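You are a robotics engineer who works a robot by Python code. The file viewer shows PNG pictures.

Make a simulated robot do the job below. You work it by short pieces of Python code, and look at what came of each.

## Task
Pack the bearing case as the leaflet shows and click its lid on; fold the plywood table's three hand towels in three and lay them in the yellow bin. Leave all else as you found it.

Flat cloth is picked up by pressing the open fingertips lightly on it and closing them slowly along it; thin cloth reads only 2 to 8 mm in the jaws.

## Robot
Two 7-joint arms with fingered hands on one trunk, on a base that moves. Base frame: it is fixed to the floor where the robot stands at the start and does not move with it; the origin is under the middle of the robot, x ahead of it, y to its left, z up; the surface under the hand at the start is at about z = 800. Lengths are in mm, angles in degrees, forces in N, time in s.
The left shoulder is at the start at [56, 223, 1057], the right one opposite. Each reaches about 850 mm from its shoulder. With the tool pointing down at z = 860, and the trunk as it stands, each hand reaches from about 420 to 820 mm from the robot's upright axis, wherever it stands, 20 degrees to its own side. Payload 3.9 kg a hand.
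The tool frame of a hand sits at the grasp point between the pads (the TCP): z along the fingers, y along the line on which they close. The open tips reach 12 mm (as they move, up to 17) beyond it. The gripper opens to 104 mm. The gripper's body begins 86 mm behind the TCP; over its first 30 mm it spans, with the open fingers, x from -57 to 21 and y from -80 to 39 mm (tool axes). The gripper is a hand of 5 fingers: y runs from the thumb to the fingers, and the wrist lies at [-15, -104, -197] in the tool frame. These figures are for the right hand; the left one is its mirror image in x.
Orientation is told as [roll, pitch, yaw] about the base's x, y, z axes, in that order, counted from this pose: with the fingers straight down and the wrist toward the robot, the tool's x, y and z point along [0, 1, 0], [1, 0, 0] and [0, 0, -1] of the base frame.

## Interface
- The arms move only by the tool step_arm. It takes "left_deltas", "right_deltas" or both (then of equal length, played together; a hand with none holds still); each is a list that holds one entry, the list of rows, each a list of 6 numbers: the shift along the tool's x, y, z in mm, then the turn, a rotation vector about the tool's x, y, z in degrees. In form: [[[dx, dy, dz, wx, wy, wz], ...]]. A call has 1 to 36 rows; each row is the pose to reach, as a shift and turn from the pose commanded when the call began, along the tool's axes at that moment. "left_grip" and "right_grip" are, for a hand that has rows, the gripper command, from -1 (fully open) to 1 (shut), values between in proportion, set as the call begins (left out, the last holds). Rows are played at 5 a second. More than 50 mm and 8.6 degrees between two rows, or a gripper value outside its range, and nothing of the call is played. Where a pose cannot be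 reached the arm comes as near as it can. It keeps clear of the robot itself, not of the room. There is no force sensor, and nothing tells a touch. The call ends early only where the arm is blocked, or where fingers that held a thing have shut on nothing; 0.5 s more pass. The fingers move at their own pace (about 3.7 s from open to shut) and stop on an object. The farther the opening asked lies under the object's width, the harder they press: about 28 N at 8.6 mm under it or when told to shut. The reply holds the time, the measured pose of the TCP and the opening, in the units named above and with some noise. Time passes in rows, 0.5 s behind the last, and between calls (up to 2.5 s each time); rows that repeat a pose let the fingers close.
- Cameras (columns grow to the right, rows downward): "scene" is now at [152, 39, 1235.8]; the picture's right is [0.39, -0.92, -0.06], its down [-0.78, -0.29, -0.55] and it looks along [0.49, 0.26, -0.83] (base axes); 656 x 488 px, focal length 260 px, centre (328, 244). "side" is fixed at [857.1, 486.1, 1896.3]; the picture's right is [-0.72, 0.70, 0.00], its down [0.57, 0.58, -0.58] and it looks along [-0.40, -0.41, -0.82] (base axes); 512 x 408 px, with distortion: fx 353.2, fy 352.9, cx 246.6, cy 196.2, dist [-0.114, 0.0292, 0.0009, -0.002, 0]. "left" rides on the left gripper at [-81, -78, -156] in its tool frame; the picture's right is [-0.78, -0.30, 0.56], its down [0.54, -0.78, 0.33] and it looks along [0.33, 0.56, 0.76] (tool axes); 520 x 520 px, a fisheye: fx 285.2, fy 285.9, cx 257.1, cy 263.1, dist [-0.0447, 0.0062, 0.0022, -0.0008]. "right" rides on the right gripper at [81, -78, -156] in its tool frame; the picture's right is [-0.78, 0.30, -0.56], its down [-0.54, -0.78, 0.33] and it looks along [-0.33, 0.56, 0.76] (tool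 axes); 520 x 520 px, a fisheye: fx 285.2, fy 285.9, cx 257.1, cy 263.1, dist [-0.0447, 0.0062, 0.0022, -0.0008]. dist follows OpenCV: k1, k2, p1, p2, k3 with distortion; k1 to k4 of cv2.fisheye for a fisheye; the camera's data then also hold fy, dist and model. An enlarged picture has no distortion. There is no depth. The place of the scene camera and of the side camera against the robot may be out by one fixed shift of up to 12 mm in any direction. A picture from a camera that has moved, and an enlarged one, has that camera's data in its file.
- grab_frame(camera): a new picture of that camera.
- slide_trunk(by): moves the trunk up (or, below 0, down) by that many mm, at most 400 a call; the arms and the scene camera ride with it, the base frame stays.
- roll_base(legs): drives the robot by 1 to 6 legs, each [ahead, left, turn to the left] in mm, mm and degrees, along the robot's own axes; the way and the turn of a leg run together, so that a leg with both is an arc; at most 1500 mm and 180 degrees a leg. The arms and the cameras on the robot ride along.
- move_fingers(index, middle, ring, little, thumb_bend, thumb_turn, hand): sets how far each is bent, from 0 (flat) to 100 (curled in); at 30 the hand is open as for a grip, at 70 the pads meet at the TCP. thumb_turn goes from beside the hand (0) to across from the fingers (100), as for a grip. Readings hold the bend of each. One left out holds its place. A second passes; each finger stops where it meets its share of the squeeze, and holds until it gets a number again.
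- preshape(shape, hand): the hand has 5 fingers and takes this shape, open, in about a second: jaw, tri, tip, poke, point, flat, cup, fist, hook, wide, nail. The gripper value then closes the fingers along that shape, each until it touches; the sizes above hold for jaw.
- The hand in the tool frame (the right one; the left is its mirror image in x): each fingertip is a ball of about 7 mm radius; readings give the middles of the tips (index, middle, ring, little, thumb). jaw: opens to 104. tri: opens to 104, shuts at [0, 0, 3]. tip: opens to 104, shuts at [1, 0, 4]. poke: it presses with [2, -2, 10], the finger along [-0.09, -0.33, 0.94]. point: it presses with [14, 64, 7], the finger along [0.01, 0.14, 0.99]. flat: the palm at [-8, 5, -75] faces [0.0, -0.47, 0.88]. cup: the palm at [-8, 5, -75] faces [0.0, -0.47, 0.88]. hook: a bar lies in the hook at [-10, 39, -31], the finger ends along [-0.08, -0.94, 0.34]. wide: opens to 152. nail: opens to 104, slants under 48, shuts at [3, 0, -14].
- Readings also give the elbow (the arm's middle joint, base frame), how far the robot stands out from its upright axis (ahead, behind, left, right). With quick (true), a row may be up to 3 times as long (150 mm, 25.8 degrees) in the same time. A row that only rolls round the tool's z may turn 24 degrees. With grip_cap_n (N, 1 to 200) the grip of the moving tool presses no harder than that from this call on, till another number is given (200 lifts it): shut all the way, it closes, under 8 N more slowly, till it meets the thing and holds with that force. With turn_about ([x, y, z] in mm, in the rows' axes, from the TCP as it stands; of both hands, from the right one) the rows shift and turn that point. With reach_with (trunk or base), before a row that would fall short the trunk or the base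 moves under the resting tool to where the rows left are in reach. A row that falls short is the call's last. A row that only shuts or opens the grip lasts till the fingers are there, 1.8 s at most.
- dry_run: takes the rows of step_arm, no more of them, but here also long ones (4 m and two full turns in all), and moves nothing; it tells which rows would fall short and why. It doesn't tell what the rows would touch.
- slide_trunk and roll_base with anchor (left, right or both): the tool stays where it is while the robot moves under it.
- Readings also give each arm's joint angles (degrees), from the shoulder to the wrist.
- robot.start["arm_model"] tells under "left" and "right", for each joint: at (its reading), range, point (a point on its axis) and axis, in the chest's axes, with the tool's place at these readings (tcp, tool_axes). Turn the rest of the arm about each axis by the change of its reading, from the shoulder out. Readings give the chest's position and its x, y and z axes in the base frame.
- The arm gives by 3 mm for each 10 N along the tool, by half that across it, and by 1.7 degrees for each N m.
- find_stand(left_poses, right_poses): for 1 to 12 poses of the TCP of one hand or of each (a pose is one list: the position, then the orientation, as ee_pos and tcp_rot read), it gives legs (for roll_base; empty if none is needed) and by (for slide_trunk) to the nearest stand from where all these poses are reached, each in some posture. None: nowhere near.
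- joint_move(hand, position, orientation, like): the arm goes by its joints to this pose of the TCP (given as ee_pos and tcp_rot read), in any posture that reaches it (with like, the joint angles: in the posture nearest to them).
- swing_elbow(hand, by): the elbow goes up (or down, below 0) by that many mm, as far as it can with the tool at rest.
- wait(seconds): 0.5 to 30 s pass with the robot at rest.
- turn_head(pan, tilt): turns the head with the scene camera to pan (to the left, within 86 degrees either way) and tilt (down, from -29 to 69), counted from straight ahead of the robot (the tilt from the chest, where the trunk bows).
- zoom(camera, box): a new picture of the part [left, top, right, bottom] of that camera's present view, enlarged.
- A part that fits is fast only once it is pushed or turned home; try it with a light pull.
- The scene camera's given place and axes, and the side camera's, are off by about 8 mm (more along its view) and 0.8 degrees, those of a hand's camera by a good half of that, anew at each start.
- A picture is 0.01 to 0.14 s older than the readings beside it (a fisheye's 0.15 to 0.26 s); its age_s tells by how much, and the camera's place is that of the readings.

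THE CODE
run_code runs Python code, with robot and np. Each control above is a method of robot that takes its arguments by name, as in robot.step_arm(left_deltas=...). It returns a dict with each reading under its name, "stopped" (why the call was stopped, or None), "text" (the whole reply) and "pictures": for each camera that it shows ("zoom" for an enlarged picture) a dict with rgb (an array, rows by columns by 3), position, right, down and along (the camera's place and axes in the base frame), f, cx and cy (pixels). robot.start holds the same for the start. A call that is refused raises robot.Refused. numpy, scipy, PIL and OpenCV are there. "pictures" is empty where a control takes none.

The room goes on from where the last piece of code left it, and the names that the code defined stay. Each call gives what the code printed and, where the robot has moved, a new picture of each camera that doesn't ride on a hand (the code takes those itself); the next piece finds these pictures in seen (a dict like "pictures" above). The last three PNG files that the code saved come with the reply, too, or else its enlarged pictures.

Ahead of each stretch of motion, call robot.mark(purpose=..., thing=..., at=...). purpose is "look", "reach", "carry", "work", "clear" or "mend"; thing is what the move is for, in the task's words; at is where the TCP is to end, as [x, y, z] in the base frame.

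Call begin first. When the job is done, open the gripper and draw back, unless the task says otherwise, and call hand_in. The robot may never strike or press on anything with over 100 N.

Request:
begin()

```text
The code runs in /workdir/runs/start0.
time: 0.0
left_ee_pos: [304.9, 379.7, 1007.6]
left_tcp_rot: [0.0, 0.0, 0.1]
left_opening: 103.6
left_shape: jaw
left_bend: [30.0, 30.0, 30.0, 30.0, 30.0, 97.0]
left_fingertips: [[-6.0, 57.9, 3.1], [11.6, 58.7, 4.0], [27.5, 59.3, -0.1], [42.6, 56.3, -18.1], [0.1, -59.2, 1.8]]
left_joint angles: [73.2, 118.0, -34.6, 137.2, 104.2, -69.2, 30.0]
left_elbow: [-66.0, 518.0, 1134.0]
right_ee_pos: [434.8, 32.3, 1041.8]
right_tcp_rot: [0.0, 0.0, 0.0]
right_opening: 103.6
right_shape: jaw
right_bend: [30.0, 30.0, 30.0, 30.0, 30.0, 97.0]
right_fingertips: [[6.6, 59.5, 3.3], [-11.6, 58.3, 3.7], [-27.3, 58.6, 1.1], [-42.4, 57.1, -19.3], [0.6, -59.5, 1.7]]
right_joint angles: [127.1, 14.6, -83.9, 107.1, -97.3, 96.1, -88.3]
right_elbow: [339.0, -286.0, 1209.0]
trunk travel left (down, up): [-180.0, 211.0]
robot x, y, heading: [-1.8, 0.1, -0.2]
stands out: [510.0, 420.0, 600.0, 340.0]
chest position: [16.4, 1.9, 1062.2]
chest axes: [[0.9872, -0.0003, -0.1593], [0.0, 1.0, -0.0018], [0.1593, 0.0018, 0.9872]]
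head pan, tilt: [23.1, 48.1]
at 0 s; pictures: scene, side
```

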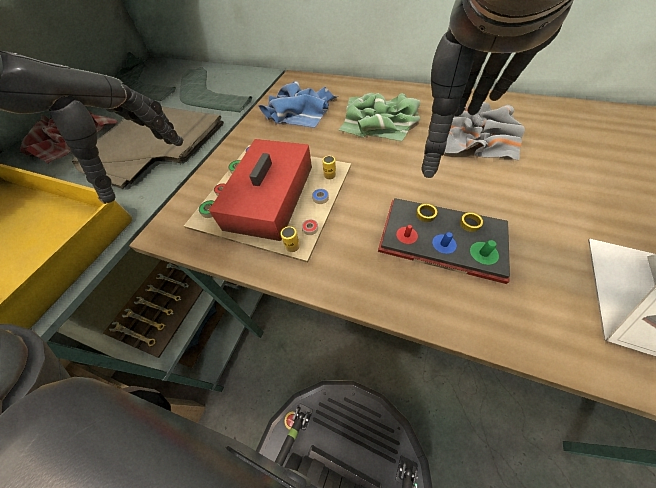

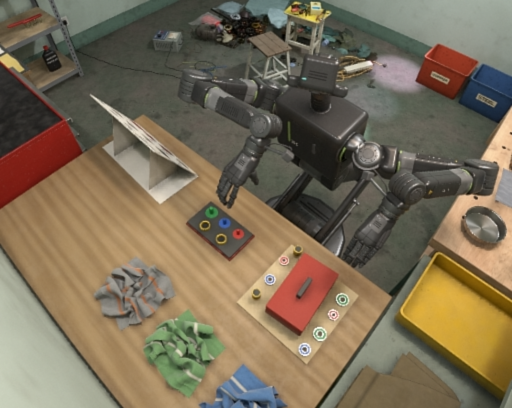

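```python
from PIL import Image
import json
def show(p,name,scale=1):
    im=Image.fromarray(p['rgb'] if isinstance(p,dict) else p)
    if scale!=1: im=im.resize((int(im.width*scale),int(im.height*scale)),Image.LANCZOS)
    im.save(name+'.png')
print(robot.start.keys())
print(robot.start['arm_model'])
r=robot.zoom(camera='scene',box=[170,120,370,280]); show(r['pictures']['zoom'],'a'); z1=r['pictures']['zoom']
print({k:v for k,v in z1.items() if k!='rgb'}, z1['rgb'].shape)
r=robot.zoom(camera='scene',box=[360,170,530,300]); show(r['pictures']['zoom'],'b'); z2=r['pictures']['zoom']
r=robot.zoom(camera='side',box=[220,230,380,370]); show(r['pictures']['zoom'],'c'); z3=r['pictures']['zoom']
print({k:v for k,v in z3.items() if k!='rgb'}, z3['rgb'].shape)
```

```text
dict_keys(['stopped', 'text', 'time', 'left_ee_pos', 'left_tcp_rot', 'left_opening', 'left_shape', 'left_bend', 'left_fingertips', 'left_joint angles', 'left_elbow', 'right_ee_pos', 'right_tcp_rot', 'right_opening', 'right_shape', 'right_bend', 'right_fingertips', 'right_joint angles', 'right_elbow', 'trunk travel left (down, up)', 'robot x, y, heading', 'stands out', 'chest position', 'chest axes', 'head pan, tilt', 'pictures', 'arm_model'])
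{'left': {'at': [73.24, 117.95, -34.59, 137.17, 104.21, -69.24, 30.0], 'range': [[-66.0, 170.0], [-23.0, 147.0], [-147.0, 147.0], [2.0, 144.0], [-164.0, 164.0], [-115.0, 115.0], [-172.0, 172.0]], 'point': [[39.5, 151.6, 0.8], [39.5, 221.1, 1.0], [-4.6, 307.9, 14.4], [-93.3, 515.7, 58.6], [-9.8, 486.4, 102.6], [158.2, 390.3, 172.1], [197.9, 390.4, 134.0]], 'axis': [[0.0003, -1.0, -0.0018], [0.2881, -0.0016, 0.9576], [0.4491, -0.883, -0.1366], [0.5326, 0.3874, -0.7525], [-0.817, 0.4673, -0.3378], [-0.3448, -0.8655, -0.3634], [-0.7218, -0.0031, 0.6921]], 'slides': [False, False, False, False, False, False, False], 'tcp': [292.9, 376.0, -6.0], 'tool_axes': [[-0.0015, 1.0, 0.0029], [0.9871, 0.001, 0.1599], [0.1599, 0.0031, -0.9871]]}, 'right': {'at': [127.11, 14.59, -83.94, 107.09, -97.27, 96.06, -88.35], 'range': [[-66.0, 170.0], [-23.0, 147.0], [-147.0, 147.0], [2.0, 144.0], [-164.0, 164.0], [-115.0, 115.0], [-172.0, 172.0]], 'point': [[39.6, -155.5, 0.3], [39.6, -225.0, 0.2], [115.5, -249.8, 57.5], [295.1, -288.5, 196.1], [301.3, -191.5, 214.0], [281.3, 12.8, 225.3], [321.0, 13.0, 187.2]], 'axis': [[0.0003, -1.0, -0.0018], [0.6037, 0.0016, -0.7972], [0.7716, -0.2527, 0.5837], [-0.6214, -0.1037, 0.7766], [-0.0971, 0.9938, 0.0551], [-0.6925, -0.0277, -0.7209], [0.7211, 0.0026, -0.6928]], 'slides': [False, False, False, False, False, False, False], 'tcp': [415.8, 28.5, 47.2], 'tool_axes': [[-0.0011, 1.0, 0.0026], [0.9873, 0.0007, 0.1589], [0.1589, 0.0028, -0.9873]]}}
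{'position': array([ 152. ,   39. , 1235.8]), 'right': array([ 0.3869, -0.9201, -0.0608]), 'down': array([-0.7821, -0.2926, -0.5501]), 'along': array([ 0.4884,  0.2604, -0.8329]), 'f': 794.4, 'cx': 504.9, 'cy': 378.2, 'age_s': 0.118} (488, 656, 3)
{'position': array([ 857.1,  486.1, 1896.3]), 'right': array([-0.7162,  0.6979,  0.    ]), 'down': array([ 0.5689,  0.5838, -0.5792]), 'along': array([-0.4043, -0.4148, -0.8152]), 'f': 978.6, 'cx': 99.8, 'cy': -94.0, 'age_s': 0.133} (410, 512, 3)
at 0 s; pictures: a.png, b.png, c.png
```

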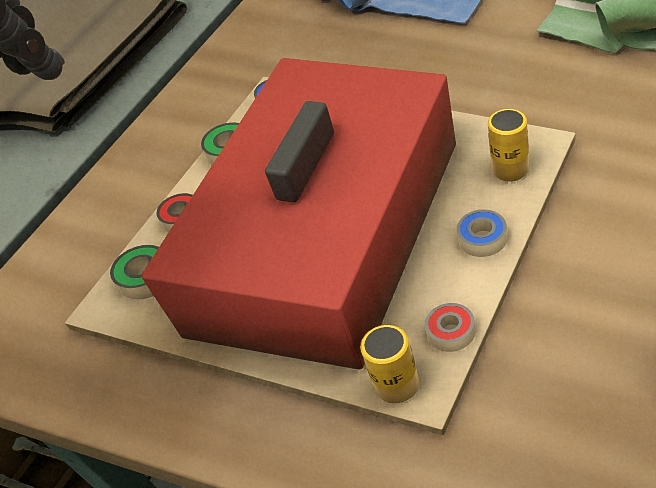

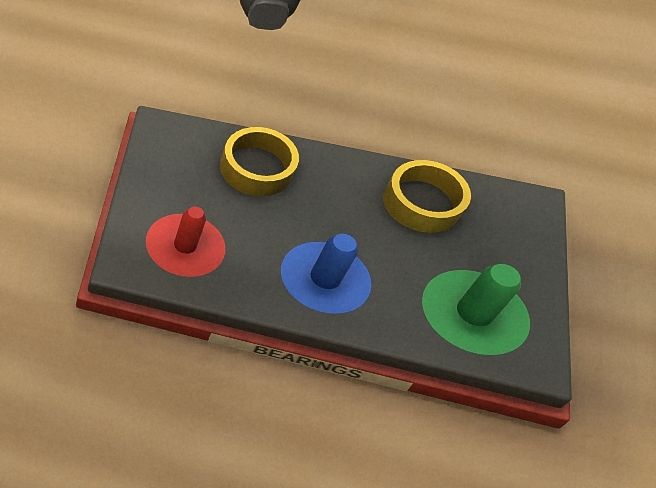

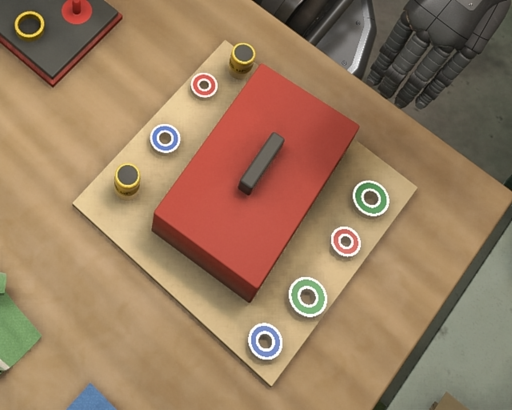

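```python
S0=robot.start['pictures']
robot.mark(purpose='look',thing='leaflet',at=[434.8,32.3,1041.8])
r=robot.turn_head(pan=-25,tilt=42)
print(r['text'])
```

```text
time: 1.6
left_ee_pos: [304.7, 379.5, 1007.5]
left_tcp_rot: [-0.1, 0.0, 0.1]
left_opening: 103.6
left_shape: jaw
left_bend: [30.0, 30.0, 30.0, 30.0, 30.0, 97.0]
left_fingertips: [[-6.0, 57.9, 3.1], [11.6, 58.7, 4.0], [27.5, 59.3, -0.1], [42.6, 56.3, -18.1], [0.1, -59.2, 1.8]]
left_joint angles: [73.3, 118.0, -34.7, 137.2, 104.3, -69.2, 30.0]
left_elbow: [-67.0, 518.0, 1134.0]
right_ee_pos: [434.5, 32.1, 1042.1]
right_tcp_rot: [-0.1, 0.1, 0.0]
right_opening: 103.6
right_shape: jaw
right_bend: [30.0, 30.0, 30.0, 30.0, 30.0, 97.0]
right_fingertips: [[6.6, 59.5, 3.3], [-11.6, 58.3, 3.7], [-27.3, 58.6, 1.1], [-42.4, 57.1, -19.3], [0.6, -59.5, 1.7]]
right_joint angles: [127.2, 14.6, -83.9, 107.1, -97.2, 96.1, -88.4]
right_elbow: [339.0, -286.0, 1210.0]
trunk travel left (down, up): [-180.0, 211.0]
robot x, y, heading: [-1.8, 0.1, -0.2]
stands out: [510.0, 420.0, 600.0, 340.0]
chest position: [16.4, 1.9, 1062.2]
chest axes: [[0.9872, -0.0003, -0.1593], [0.0, 1.0, -0.0018], [0.1593, 0.0018, 0.9872]]
head pan, tilt: [-24.9, 42.1]
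at 2 s; pictures: scene, side
```

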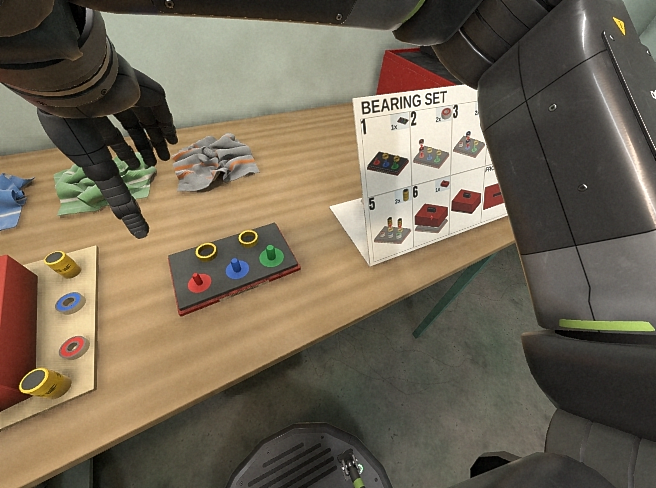

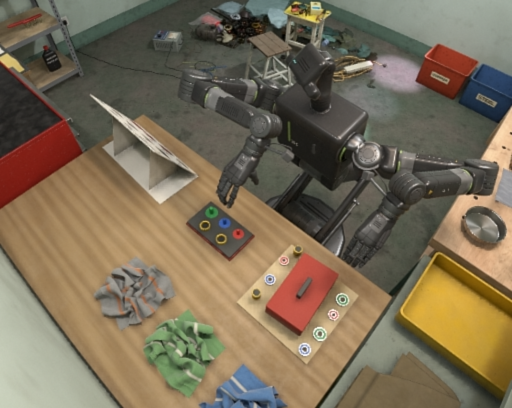

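```python
S1=seen
r=robot.zoom(camera='scene',box=[350,85,520,185]); show(r['pictures']['zoom'],'a',1.5)
r=robot.zoom(camera='scene',box=[355,165,515,270]); show(r['pictures']['zoom'],'b',1.5)
R0=robot.grab_frame(camera='right')['pictures']['right']; L0=robot.grab_frame(camera='left')['pictures']['left']
show(np.hstack([L0['rgb'],R0['rgb']]),'c',1.5)
print({k:v for k,v in R0.items() if k!='rgb'})
```

```text
{'position': array([ 356.9,  114.1, 1196.7]), 'right': array([ 0.297 , -0.7762,  0.5562]), 'down': array([-0.7771, -0.5349, -0.3316]), 'along': array([ 0.5549, -0.3337, -0.762 ]), 'f': 285.2, 'cx': 257.1, 'cy': 263.1, 'fy': 285.9, 'dist': array([-0.0447,  0.0062,  0.0022, -0.0008]), 'model': 'fisheye', 'age_s': 0.184}
at 2 s; pictures: a.png, b.png, c.png
```

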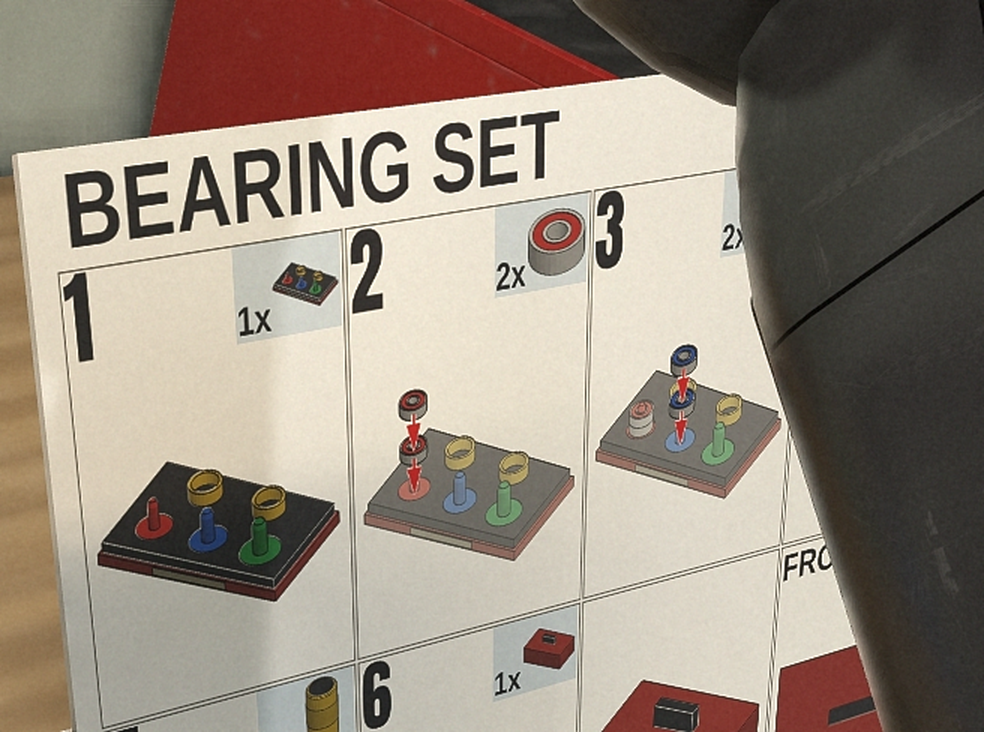

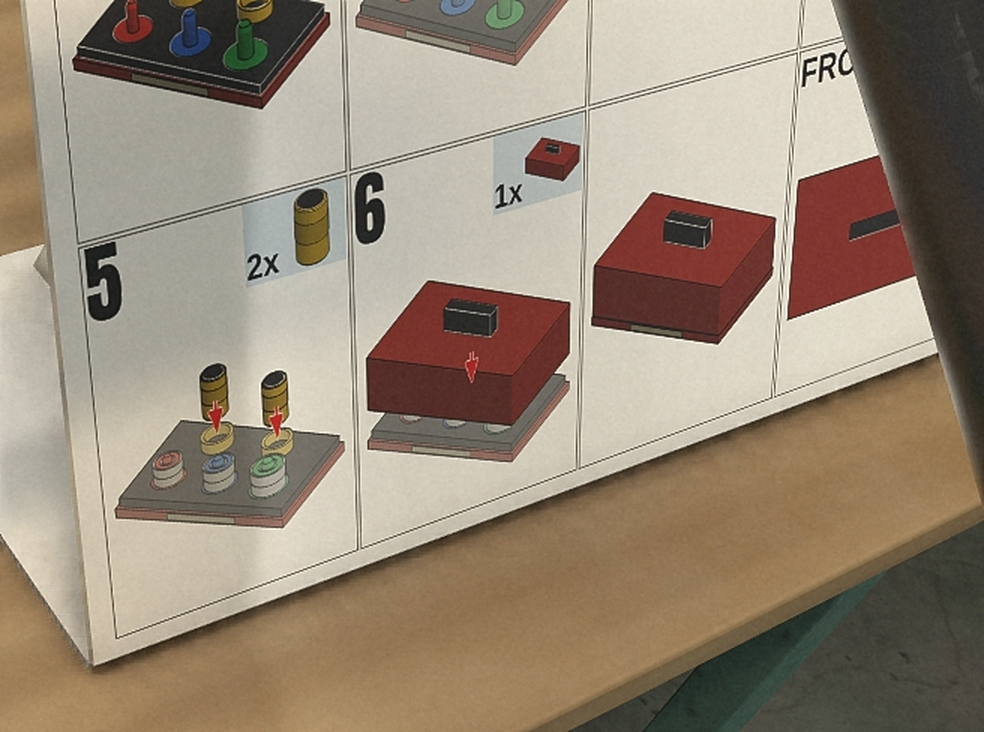

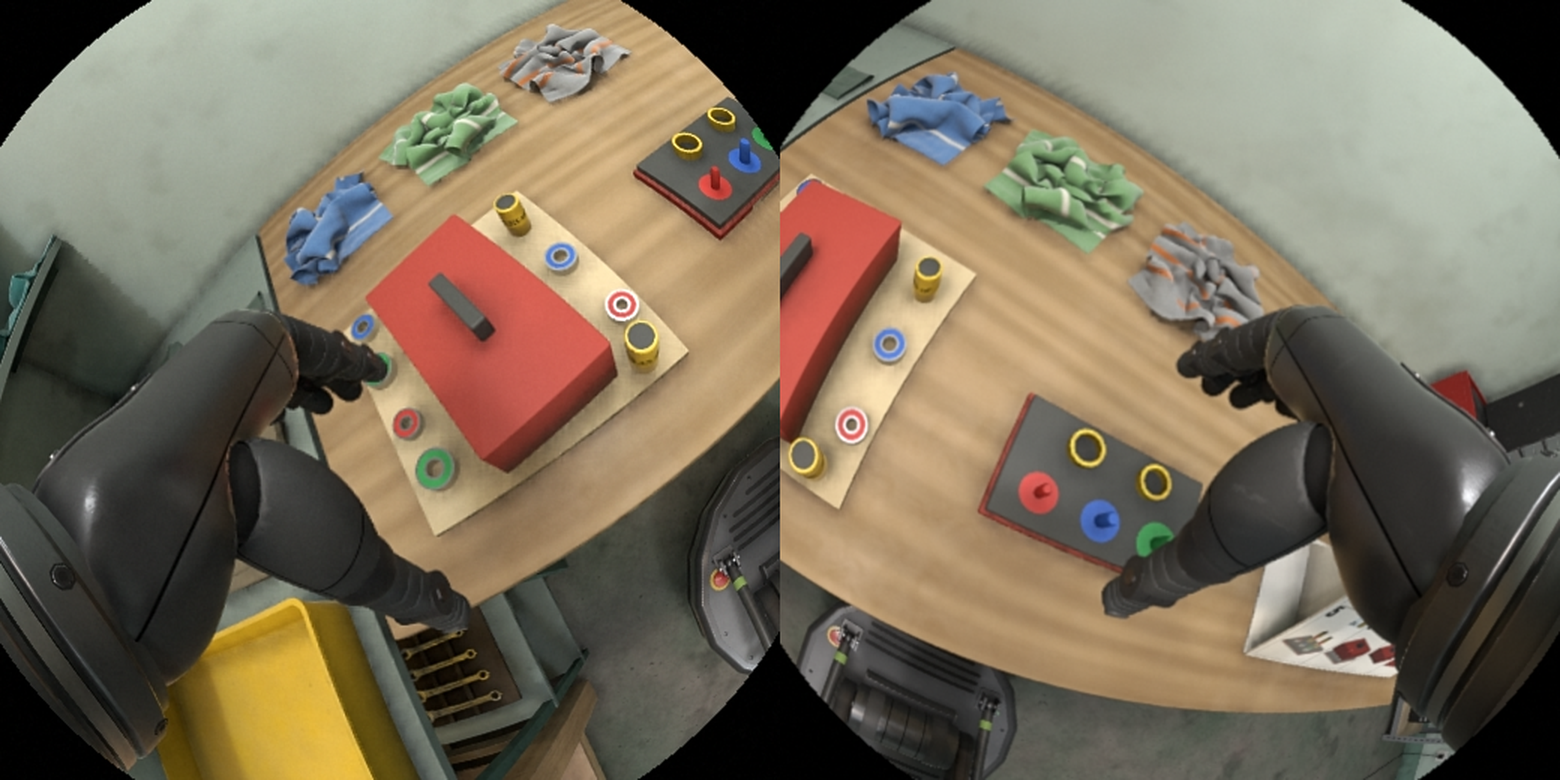

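```python
import cv2
from scipy.spatial.transform import Rotation as Rot
from scipy.optimize import least_squares
np.set_printoptions(precision=2,suppress=True,linewidth=160)
def camR(p): 
    M=np.array([p['right'],p['down'],p['along']],float).T
    u,s,vt=np.linalg.svd(M); return u@vt
def Kmat(p): return np.array([[p['f'],0,p['cx']],[0,p.get('fy',p['f']),p['cy']],[0,0,1.]])
def ray(p,uv):
    uv=np.array(uv,float).reshape(-1,1,2)
    if p.get('model')=='fisheye': n=cv2.fisheye.undistortPoints(uv,Kmat(p),np.array(p['dist'],float))
    elif p.get('dist') is not None: n=cv2.undistortPoints(uv,Kmat(p),np.array(p['dist'],float))
    else: n=(uv-[p['cx'],p['cy']])/[p['f'],p.get('fy',p['f'])]
    n=n.reshape(-1,2); d=np.c_[n,np.ones(len(n))]@camR(p).T
    return d/np.linalg.norm(d,axis=1,keepdims=True)
def onz(p,uv,z):
    d=ray(p,uv); o=np.array(p['position'],float); t=(z-o[2])/d[:,2]
    P=o+d*t[:,None]; return P[0] if len(P)==1 else P
def proj(p,P):
    P=np.array(P,float).reshape(-1,3); c=(P-p['position'])@camR(p)
    if p.get('model')=='fisheye': uv=cv2.fisheye.projectPoints(c.reshape(-1,1,3),np.zeros(3),np.zeros(3),Kmat(p),np.array(p['dist'],float))[0]
    elif p.get('dist') is not None: uv=cv2.projectPoints(c,np.zeros(3),np.zeros(3),Kmat(p),np.array(p['dist'],float))[0]
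    else: uv=c[:,:2]/c[:,2:]*[p['f'],p.get('fy',p['f'])]+[p['cx'],p['cy']]
    uv=uv.reshape(-1,2); return uv[0] if len(uv)==1 else uv
def tri(obs):
    A=np.zeros((3,3));b=np.zeros(3)
    for p,uv in obs:
        d=ray(p,uv)[0];M=np.eye(3)-np.outer(d,d);A+=M;b+=M@p['position']
    X=np.linalg.solve(A,b)
    return X,[round(float(np.linalg.norm(np.cross(X-p['position'],ray(p,uv)[0]))),1) for p,uv in obs]
def ortho(p,x0,x1,y0,y1,z,s=2,grid=50):
    # top view: up = +x, left = +y
    xs=np.arange(x1,x0,-1/s); ys=np.arange(y1,y0,-1/s)
    X,Y=np.meshgrid(xs,ys,indexing='ij'); P=np.c_[X.ravel(),Y.ravel(),np.full(X.size,z)]
    uv=proj(p,P).reshape(*X.shape,2).astype(np.float32)
    back=(((P-p['position'])@camR(p))[:,2]<=0).reshape(X.shape); uv[back]=-10
    im=cv2.remap(p['rgb'],uv[...,0],uv[...,1],cv2.INTER_CUBIC).copy()
    if grid:
        ov=im.copy()
        for x in np.arange(np.ceil(x0/grid)*grid,x1,grid):
            v=int(round((x1-x)*s)); cv2.line(ov,(0,v),(im.shape[1],v),(255,255,255),1); cv2.putText(im,str(int(x)),(2,v-2),0,0.4,(255,255,0),1); cv2.putText(ov,str(int(x)),(2,v-2),0,0.4,(255,255,0),1)
        for y in np.arange(np.ceil(y0/grid)*grid,y1,grid):
            u=int(round((y1-y)*s)); cv2.line(ov,(u,0),(u,im.shape[0]),(255,255,255),1); cv2.putText(im,str(int(y)),(u+2,12),0,0.4,(255,255,0),1); cv2.putText(ov,str(int(y)),(u+2,12),0,0.4,(255,255,0),1)
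        im=cv2.addWeighted(im,0.7,ov,0.3,0)
    return im
def zoomat(cam,P,half,base=None):
    p=base or robot.grab_frame(camera=cam)['pictures'][cam]
    u,v=proj(p,P); H,W=p['rgb'].shape[:2]; hy=half*H/W
    u=min(max(u,half),W-half); v=min(max(v,hy),H-hy)
    return robot.zoom(camera=cam,box=[int(u-half),int(v-hy),int(u+half),int(v+hy)])['pictures']['zoom']
show(ortho(S0['side'],150,1050,-550,850,800,1,100),'a')
show(ortho(S0['scene'],150,1050,-550,850,800,1,100),'b')
r=robot.zoom(camera='side',box=[85,245,295,408]); show(r['pictures']['zoom'],'c',2)
```

```text
at 2 s; pictures: a.png, b.png, c.png
```

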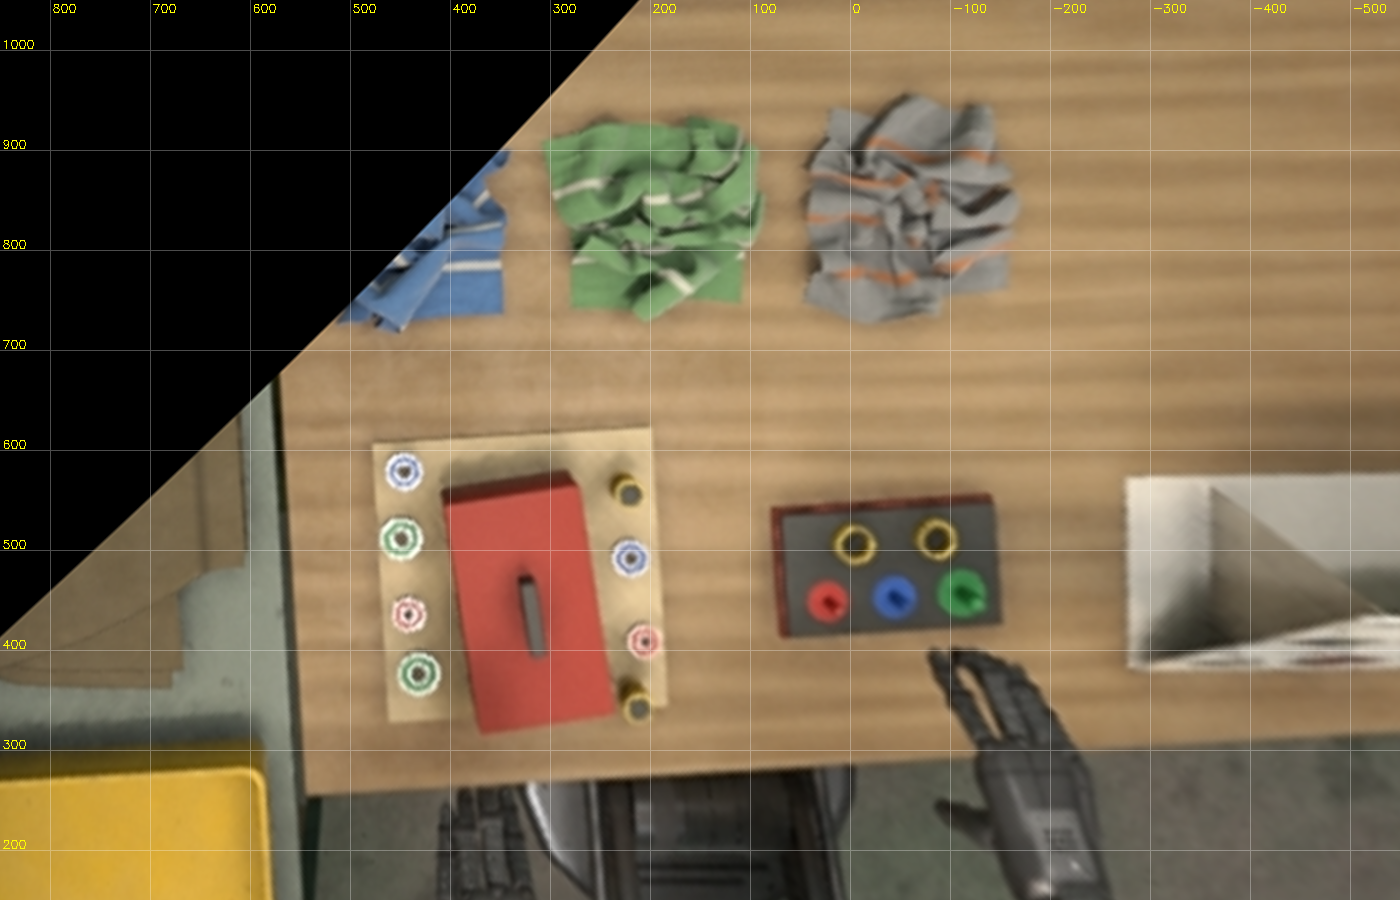

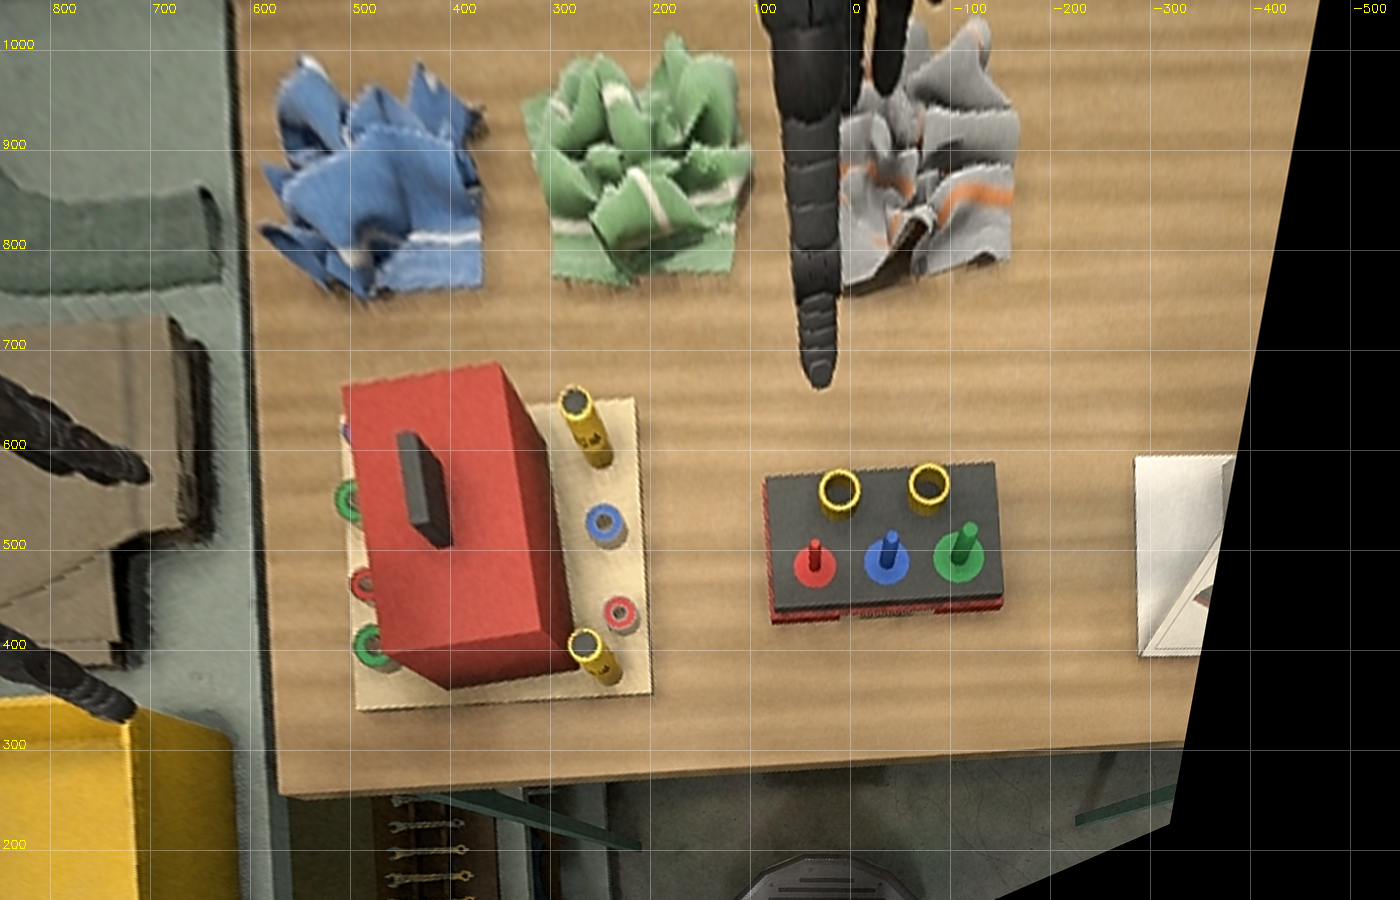

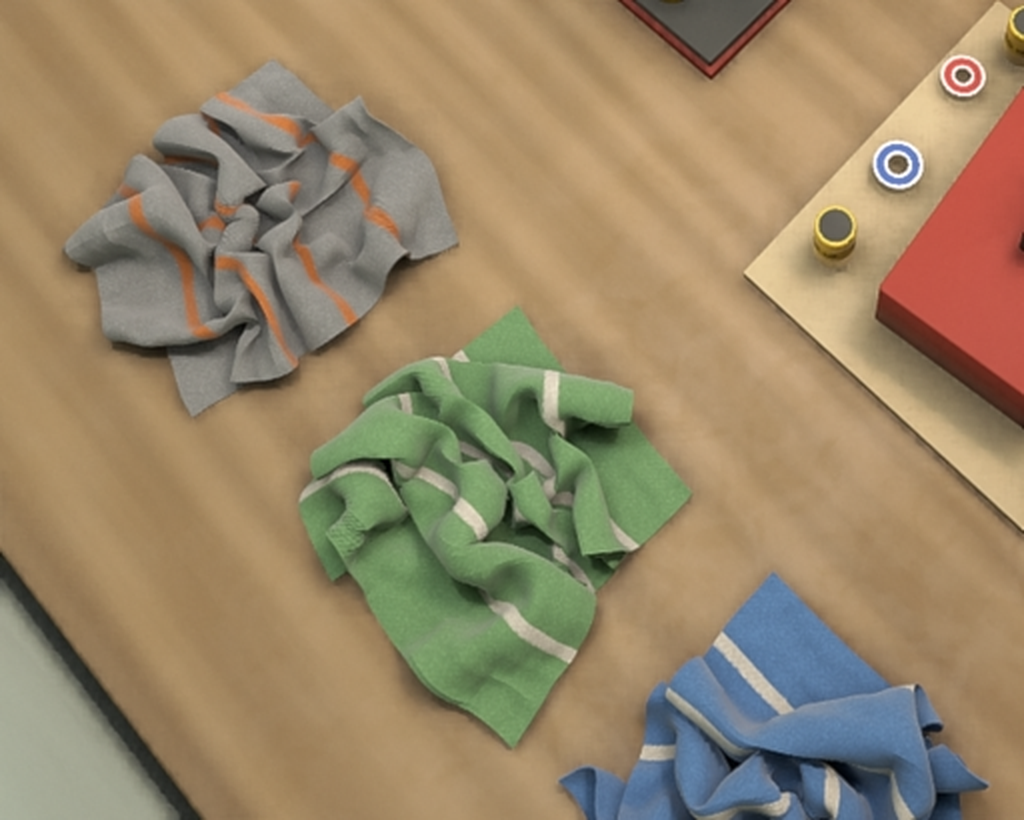

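```python
Z={}
Z['L_a']=zoomat('left',[470,330,820],130,L0)
Z['L_b']=zoomat('left',[490,-20,820],70,L0)
Z['R_a']=zoomat('right',[480,-30,820],90,R0)
Z['R_b']=zoomat('right',[480,230,820],110,R0)
for k in Z: print(k,{kk:v for kk,v in Z[k].items() if kk!='rgb'},Z[k]['rgb'].shape)
show(np.hstack([Z['L_a']['rgb'],Z['L_b']['rgb']]),'a',1.5)
show(np.hstack([Z['R_a']['rgb'],Z['R_b']['rgb']]),'b',1.5)
print(robot.dry_run(right_deltas=[[[190,-10,200,0,0,0]]])['text'])
```

```text
L_a {'position': array([ 228. ,  298.9, 1162.3]), 'right': array([-0.3 , -0.78, -0.56]), 'down': array([-0.78,  0.53, -0.33]), 'along': array([ 0.56,  0.34, -0.76]), 'f': 400.0, 'cx': 108.6, 'cy': 357.4, 'age_s': 0.244} (520, 520, 3)
L_b {'position': array([ 228. ,  298.9, 1162.3]), 'right': array([-0.3 , -0.78, -0.56]), 'down': array([-0.78,  0.53, -0.33]), 'along': array([ 0.56,  0.34, -0.76]), 'f': 289.1, 'cx': -100.1, 'cy': 619.7, 'age_s': 0.244} (520, 520, 3)
R_a {'position': array([ 356.9,  114.1, 1196.7]), 'right': array([ 0.3 , -0.78,  0.56]), 'down': array([-0.78, -0.53, -0.33]), 'along': array([ 0.55, -0.33, -0.76]), 'f': 659.8, 'cx': 389.8, 'cy': 45.4, 'age_s': 0.184} (520, 520, 3)
R_b {'position': array([ 356.9,  114.1, 1196.7]), 'right': array([ 0.3 , -0.78,  0.56]), 'down': array([-0.78, -0.53, -0.33]), 'along': array([ 0.55, -0.33, -0.76]), 'f': 358.1, 'cx': 566.8, 'cy': 324.0, 'age_s': 0.184} (520, 520, 3)
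every row is in reach
right fingertips at the last pose, as now bent (base frame): [[482.0, 227.0, 840.0], [483.0, 210.0, 839.0], [483.0, 193.0, 843.0], [481.0, 178.0, 862.0], [365.0, 221.0, 841.0]]
at 2 s; pictures: scene, side, a.png, b.png
```

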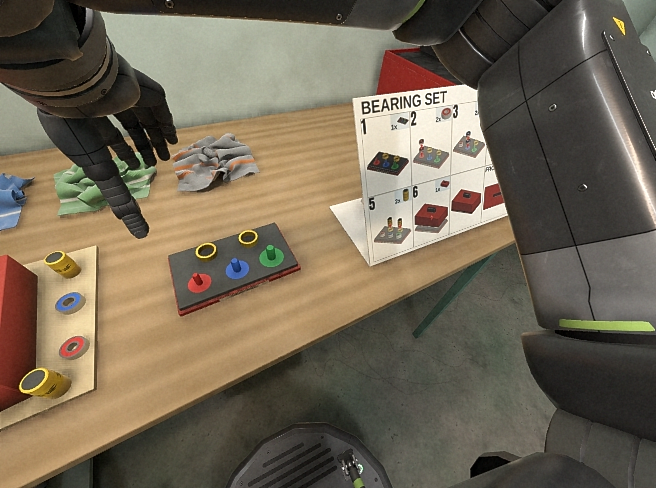

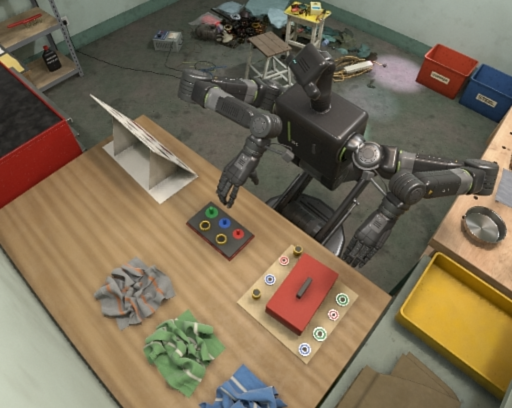

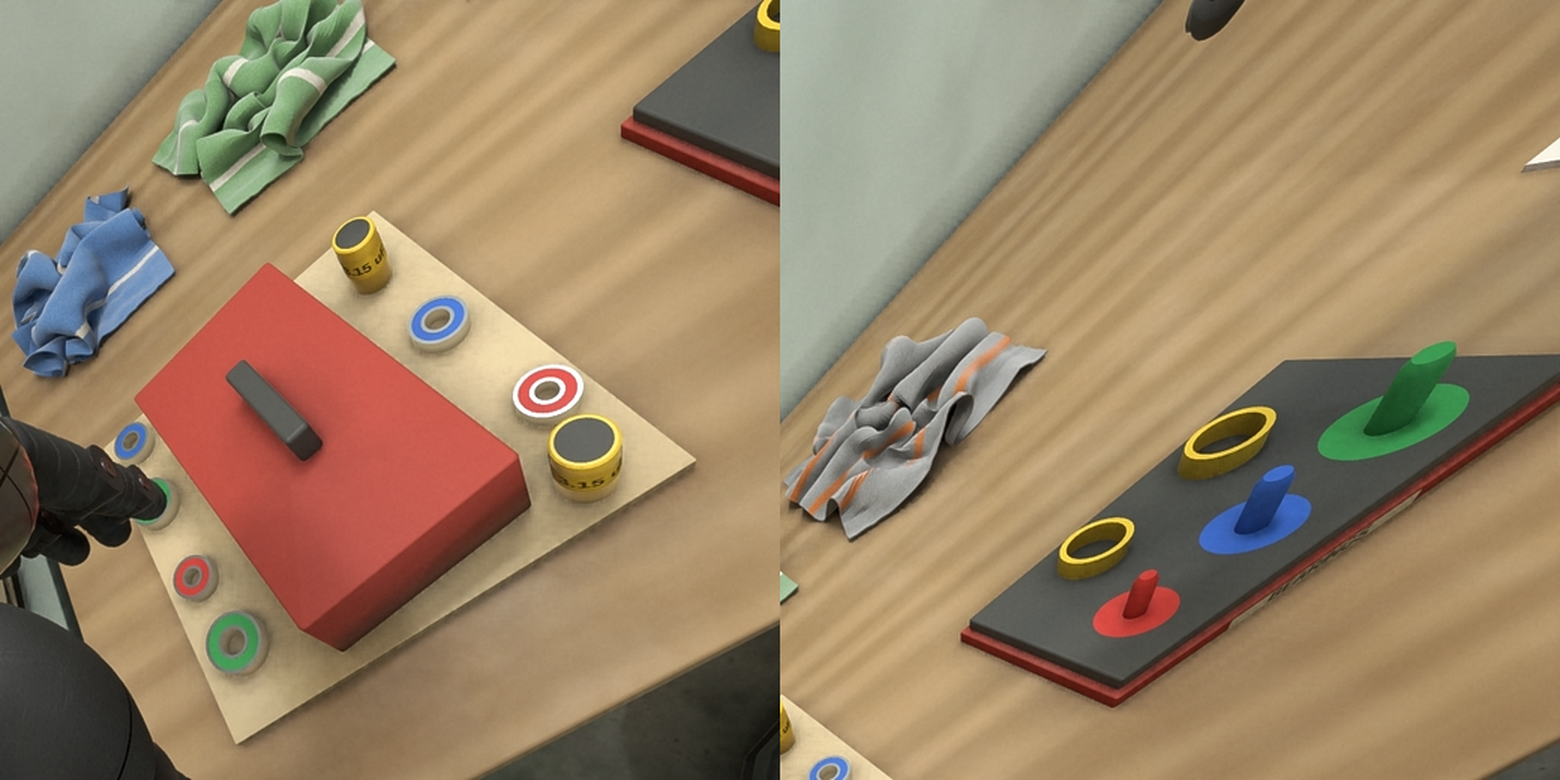

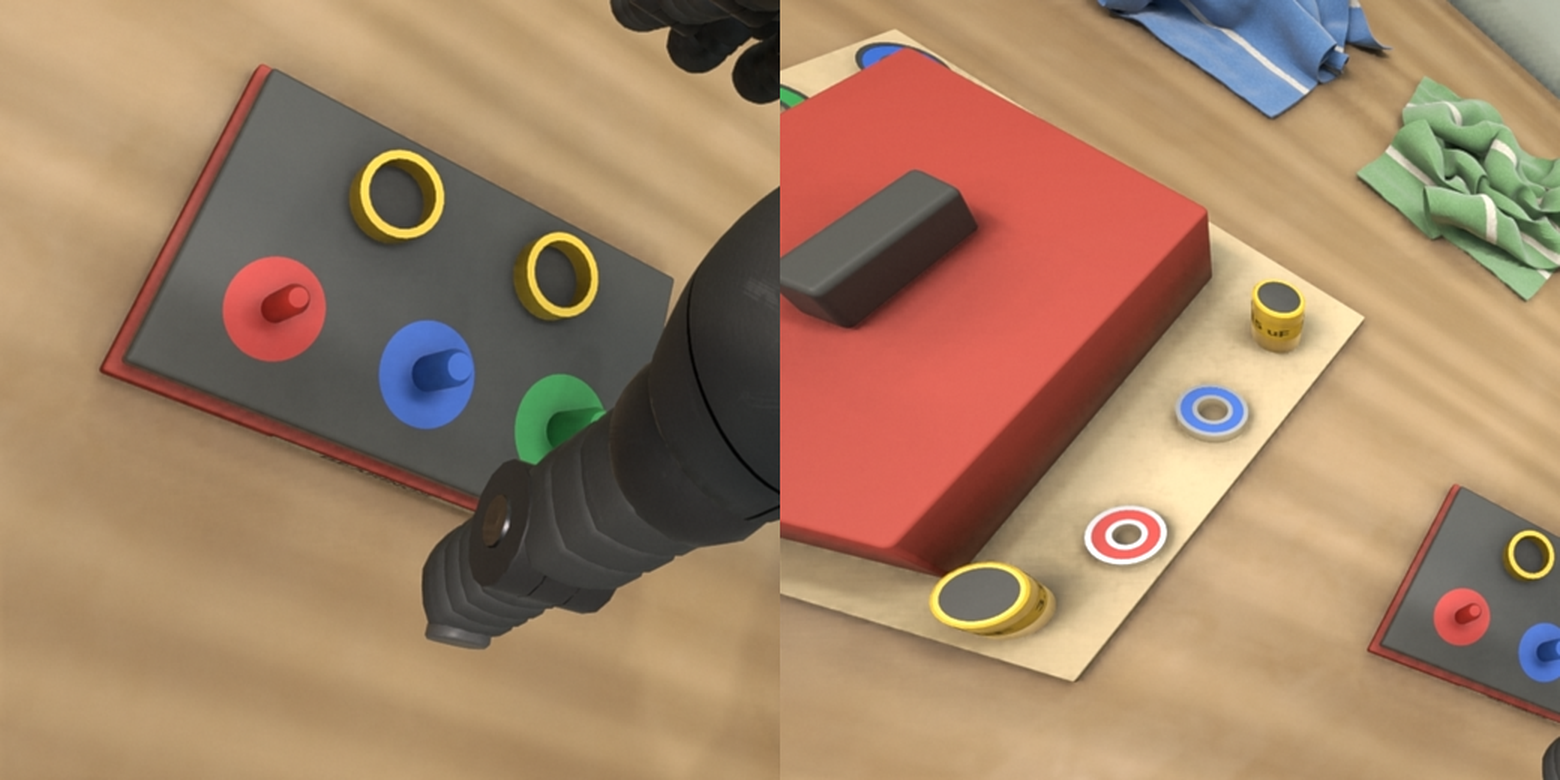

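```python
def s15(d,off=0): return {k:((u-off+0.5)/1.5-0.5,(v+0.5)/1.5-0.5) for k,(u,v) in d.items()}
OBS=[
('scene',z1,dict(bNL=(66,322),bNR=(443,430),bFR=(575,132),lNL=(142,276),lNR=(341,309),lFR=(446,74),lFL=(281,58),mNL=(183,338),mNR=(360,368),mFR=(456,146),cap1=(385,344),cap2=(508,120),red1=(450,322),blue1=(482,227))),
('scene',z2,dict(gFL=(138,106),gFR=(565,190),gNR=(571,399),gNL=(90,288),ring1=(261,151),ring2=(431,188),pr=(196,213),pb=(344,243),pg=(505,276),dr=(186,245),db=(326,277),dg=(476,312))),
('side',z3,dict(bNR=(225,41),bFR=(73,204),bFL=(272,386),bNL=(418,187),lNR=(261,64),lNL=(359,126),lFL=(252,289),lFR=(153,214),cap1=(243,54),cap2=(127,175),red1=(204,85),blue1=(165,138),green1=(371,198),red2=(346,241),green2=(308,296),blue2=(265,341),ring1=(29,24))),
('left',Z['L_a'],s15(dict(bNL=(237,743),bNR=(696,461),bFR=(373,211),lNL=(299,628),lNR=(518,454),lFR=(268,262),lFL=(134,399),mNL=(342,651),mNR=(531,506),cap1=(584,441),cap2=(353,234),red1=(548,391),blue1=(438,319),green1=(234,641),red2=(193,576),blue2=(131,440)))),
('left',Z['L_b'],s15(dict(gFL=(970,624),gNL=(1115,683),gFR=(1284,360),ring1=(1096,541),ring2=(1231,431),pr=(1148,576),pb=(1279,474),pg=(1433,354),dr=(1136,611),db=(1255,524),dg=(1394,421)),780)),
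('right',Z['R_a'],s15(dict(gFL=(272,69),gNL=(124,358),gFR=(673,278),ring1=(402,194),ring2=(562,274),pr=(296,298),pb=(458,365),dr=(274,309),db=(427,374)))),
('right',Z['R_b'],s15(dict(bNR=(1074,681),bFR=(1364,318),bFL=(895,29),lFR=(1208,210),lFL=(905,46),lNR=(898,547),mFR=(1212,276),mNR=(945,573),cap1=(980,594),cap2=(1278,297),red1=(1126,534),blue1=(1212,409)),780)),
]
CAMS=['scene','side','left','right']
CAL={c:np.zeros(6) for c in CAMS}
def corr(p,c,cal=None):
    cal=CAL[c] if cal is None else cal
    R=camR(p); q=dict(p); q['position']=np.array(p['position'],float)+R@cal[:3]
    R2=R@Rot.from_rotvec(np.radians(cal[3:6])).as_matrix(); q['right'],q['down'],q['along']=R2.T
    return q
names=sorted({k for _,_,d in OBS for k in d})
X0={}
for n in names:
    ob=[(p,d[n]) for c,p,d in OBS if n in d]
    X0[n]=tri(ob)[0] if len(ob)>1 else onz(ob[0][0],ob[0][1],830)
sig={'scene':[9,9,11,.6,.6,.6],'side':[9,9,11,.6,.6,.6],'left':[2.5,2.5,3.5,.35,.35,.35],'right':[2.5,2.5,3.5,.35,.35,.35]}
same=[['bNL','bNR','bFR','bFL','mNL','mNR','mFR'],['lNL','lNR','lFR','lFL'],['gFL','gFR','gNR','gNL','dr','db','dg'],['ring1','ring2'],['cap1','cap2'],['red1','red2'],['blue1','blue2'],['green1','green2']]
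def f(x):
    cal=x[:24].reshape(4,6); X=dict(zip(names,x[24:].reshape(-1,3))); res=[]
    for c,p,d in OBS:
        q=corr(p,c,cal[CAMS.index(c)]); res.append((proj(q,[X[k] for k in d])-np.array(list(d.values()))).ravel()/1.0)
    for i,c in enumerate(CAMS): res.append(cal[i]/sig[c])
    for g in same: zz=np.array([X[k][2] for k in g]); res.append((zz-zz.mean())/0.3)
    return np.concatenate(res)
sol=least_squares(f,np.r_[np.zeros(24),np.concatenate([X0[n] for n in names])],loss='soft_l1')
print(np.sqrt(np.mean(sol.fun**2)))
for i,c in enumerate(CAMS): CAL[c]=sol.x[i*6:i*6+6]; print(c,CAL[c])
LM=dict(zip(names,sol.x[24:].reshape(-1,3)))
for n in names: print(n,LM[n])
```

```text
0.8323314814835387
scene [ 1.86  8.03  8.45  0.02  0.08 -0.25]
side [ 6.1  -2.37 -0.14  0.22 -0.21 -0.17]
left [-2.06 -0.87  6.68  0.12 -0.38  0.39]
right [ 0.91  2.3  -1.61 -0.05 -0.09 -0.21]
bFL [601.93 477.91 814.43]
bFR [620.22 203.08 814.5 ]
bNL [326.87 460.3  814.52]
bNR [344.19 185.14 814.37]
blue1 [493.54 224.69 826.68]
blue2 [577.53 446.64 826.69]
cap1 [362.   224.38 859.58]
cap2 [565.15 233.68 859.67]
db [458.21 -33.42 826.28]
dg [462.66 -99.25 826.32]
dr [453.48  32.17 826.26]
gFL [535.55  78.06 826.1 ]
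gFR [ 551.9  -131.89  826.05]
gNL [416.33  69.69 825.98]
gNR [ 431.58 -140.04  826.17]
green1 [379.69 431.64 826.19]
green2 [511.39 449.1  826.19]
lFL [557.88 411.53 875.3 ]
lFR [579.02 285.71 875.32]
lNL [345.75 377.04 875.37]
lNR [365.92 250.5  875.26]
mFR [576.9  284.59 814.44]
mNL [345.07 376.31 814.45]
mNR [365.48 253.8  814.55]
pb [458.2  -32.55 854.38]
pg [463.35 -98.6  855.49]
pr [453.3   32.79 852.25]
red1 [411.65 210.69 825.39]
red2 [436.82 441.47 825.37]
ring1 [512.23  11.41 840.16]
ring2 [517.54 -68.14 840.1 ]
at 2 s; pictures: none, as the robot has not moved
```

```python
def patch(q,c,h=30,s=6): return ortho(q,c[0]-h,c[0]+h,c[1]-h,c[1]+h,c[2],s,0)
def fitc(q,c,r0,win=2.0,tol=0.35,sign=None,w=None):
    a=np.linspace(0,2*np.pi,90,endpoint=False); rr=np.arange(max(r0-win,0.5),r0+win,0.1)
    P=np.stack([c[0]+np.outer(np.cos(a),rr),c[1]+np.outer(np.sin(a),rr),np.full((len(a),len(rr)),c[2])],-1)
    uv=proj(q,P.reshape(-1,3)).reshape(len(a),len(rr),2).astype(np.float32)
    H,W=q['rgb'].shape[:2]; ok=((uv[...,0]>1)&(uv[...,0]<W-2)&(uv[...,1]>1)&(uv[...,1]<H-2)).all(1)
    im=cv2.remap(cv2.GaussianBlur(q['rgb'].astype(np.float32),(0,0),0.6),uv[...,0],uv[...,1],cv2.INTER_CUBIC)
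    from scipy.ndimage import gaussian_filter1d as g1
    g=g1(im,2,axis=1,order=1,mode='nearest')
    g=np.linalg.norm(g,axis=2) if w is None else -(g@np.array(w,float))
    i=g.argmax(1); st=g.max(1); ok&=(i>0)&(i<len(rr)-1)
    if ok.sum()<15: return None
    ok&=st>0.35*np.percentile(st[ok],75)
    pts=P[np.arange(len(a)),i,:2][ok]
    if len(pts)<15: return None
    rng=np.random.default_rng(0); best=None
    def circ(p):
        s=np.linalg.lstsq(np.c_[2*p,np.ones(len(p))],(p**2).sum(1),rcond=None)[0]; return s[:2],np.sqrt(abs(s[2]+s[0]**2+s[1]**2))
    pts=pts-c[:2]
    for _ in range(200):
        cc,r=circ(pts[rng.choice(len(pts),3,replace=False)]); 
        if abs(r-r0)>1.2: continue
        inl=abs(np.linalg.norm(pts-cc,axis=1)-r)<tol
        if best is None or inl.sum()>best.sum(): best=inl
    if best is None: return None
    for _ in range(3):
        cc,r=circ(pts[best]); best=abs(np.linalg.norm(pts-cc,axis=1)-r)<tol
        if best.sum()<5: return None
    return np.r_[cc+c[:2],c[2]],r,best.mean()*len(pts)/90
rows=[]
for c,p,ks in [('side',z3,['red1','blue1','green1','cap1','cap2']),('left',Z['L_a'],['red1','blue1','green1','cap1','cap2']),('right',Z['R_a'],['dr','db','ring1','pr','pb']),('scene',z2,['dr','dg','ring1','pr','pg'])]:
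    q=corr(p,c); row=[]
    for k in ks:
        im=patch(q,LM[k],30,5).copy()
        for t in range(-25,26,5): cv2.line(im,(150+5*t,146),(150+5*t,154),(255,0,255),1)
        row.append(im)
    rows.append(np.hstack(row))
show(np.vstack(rows),'a')
```

```text
Traceback (most recent call last):
  File "code7", line 39, in <module>
    show(np.vstack(rows),'a')
         ~~~~~~~~~^^^^^^
ValueError: all the input array dimensions except for the concatenation axis must match exactly, but along dimension 1, the array at index 0 has size 1500 and the array at index 3 has size 1501
at 2 s; pictures: none, as the robot has not moved
```

```python
def patch(q,c,h=30,s=6): return ortho(q,c[0]-h,c[0]+h,c[1]-h,c[1]+h,c[2],s,0)[:int(2*h*s),:int(2*h*s)].copy()
show(np.vstack([r_[:300,:1500] for r_ in rows]),'a')
```

```text
at 2 s; pictures: a.png
```

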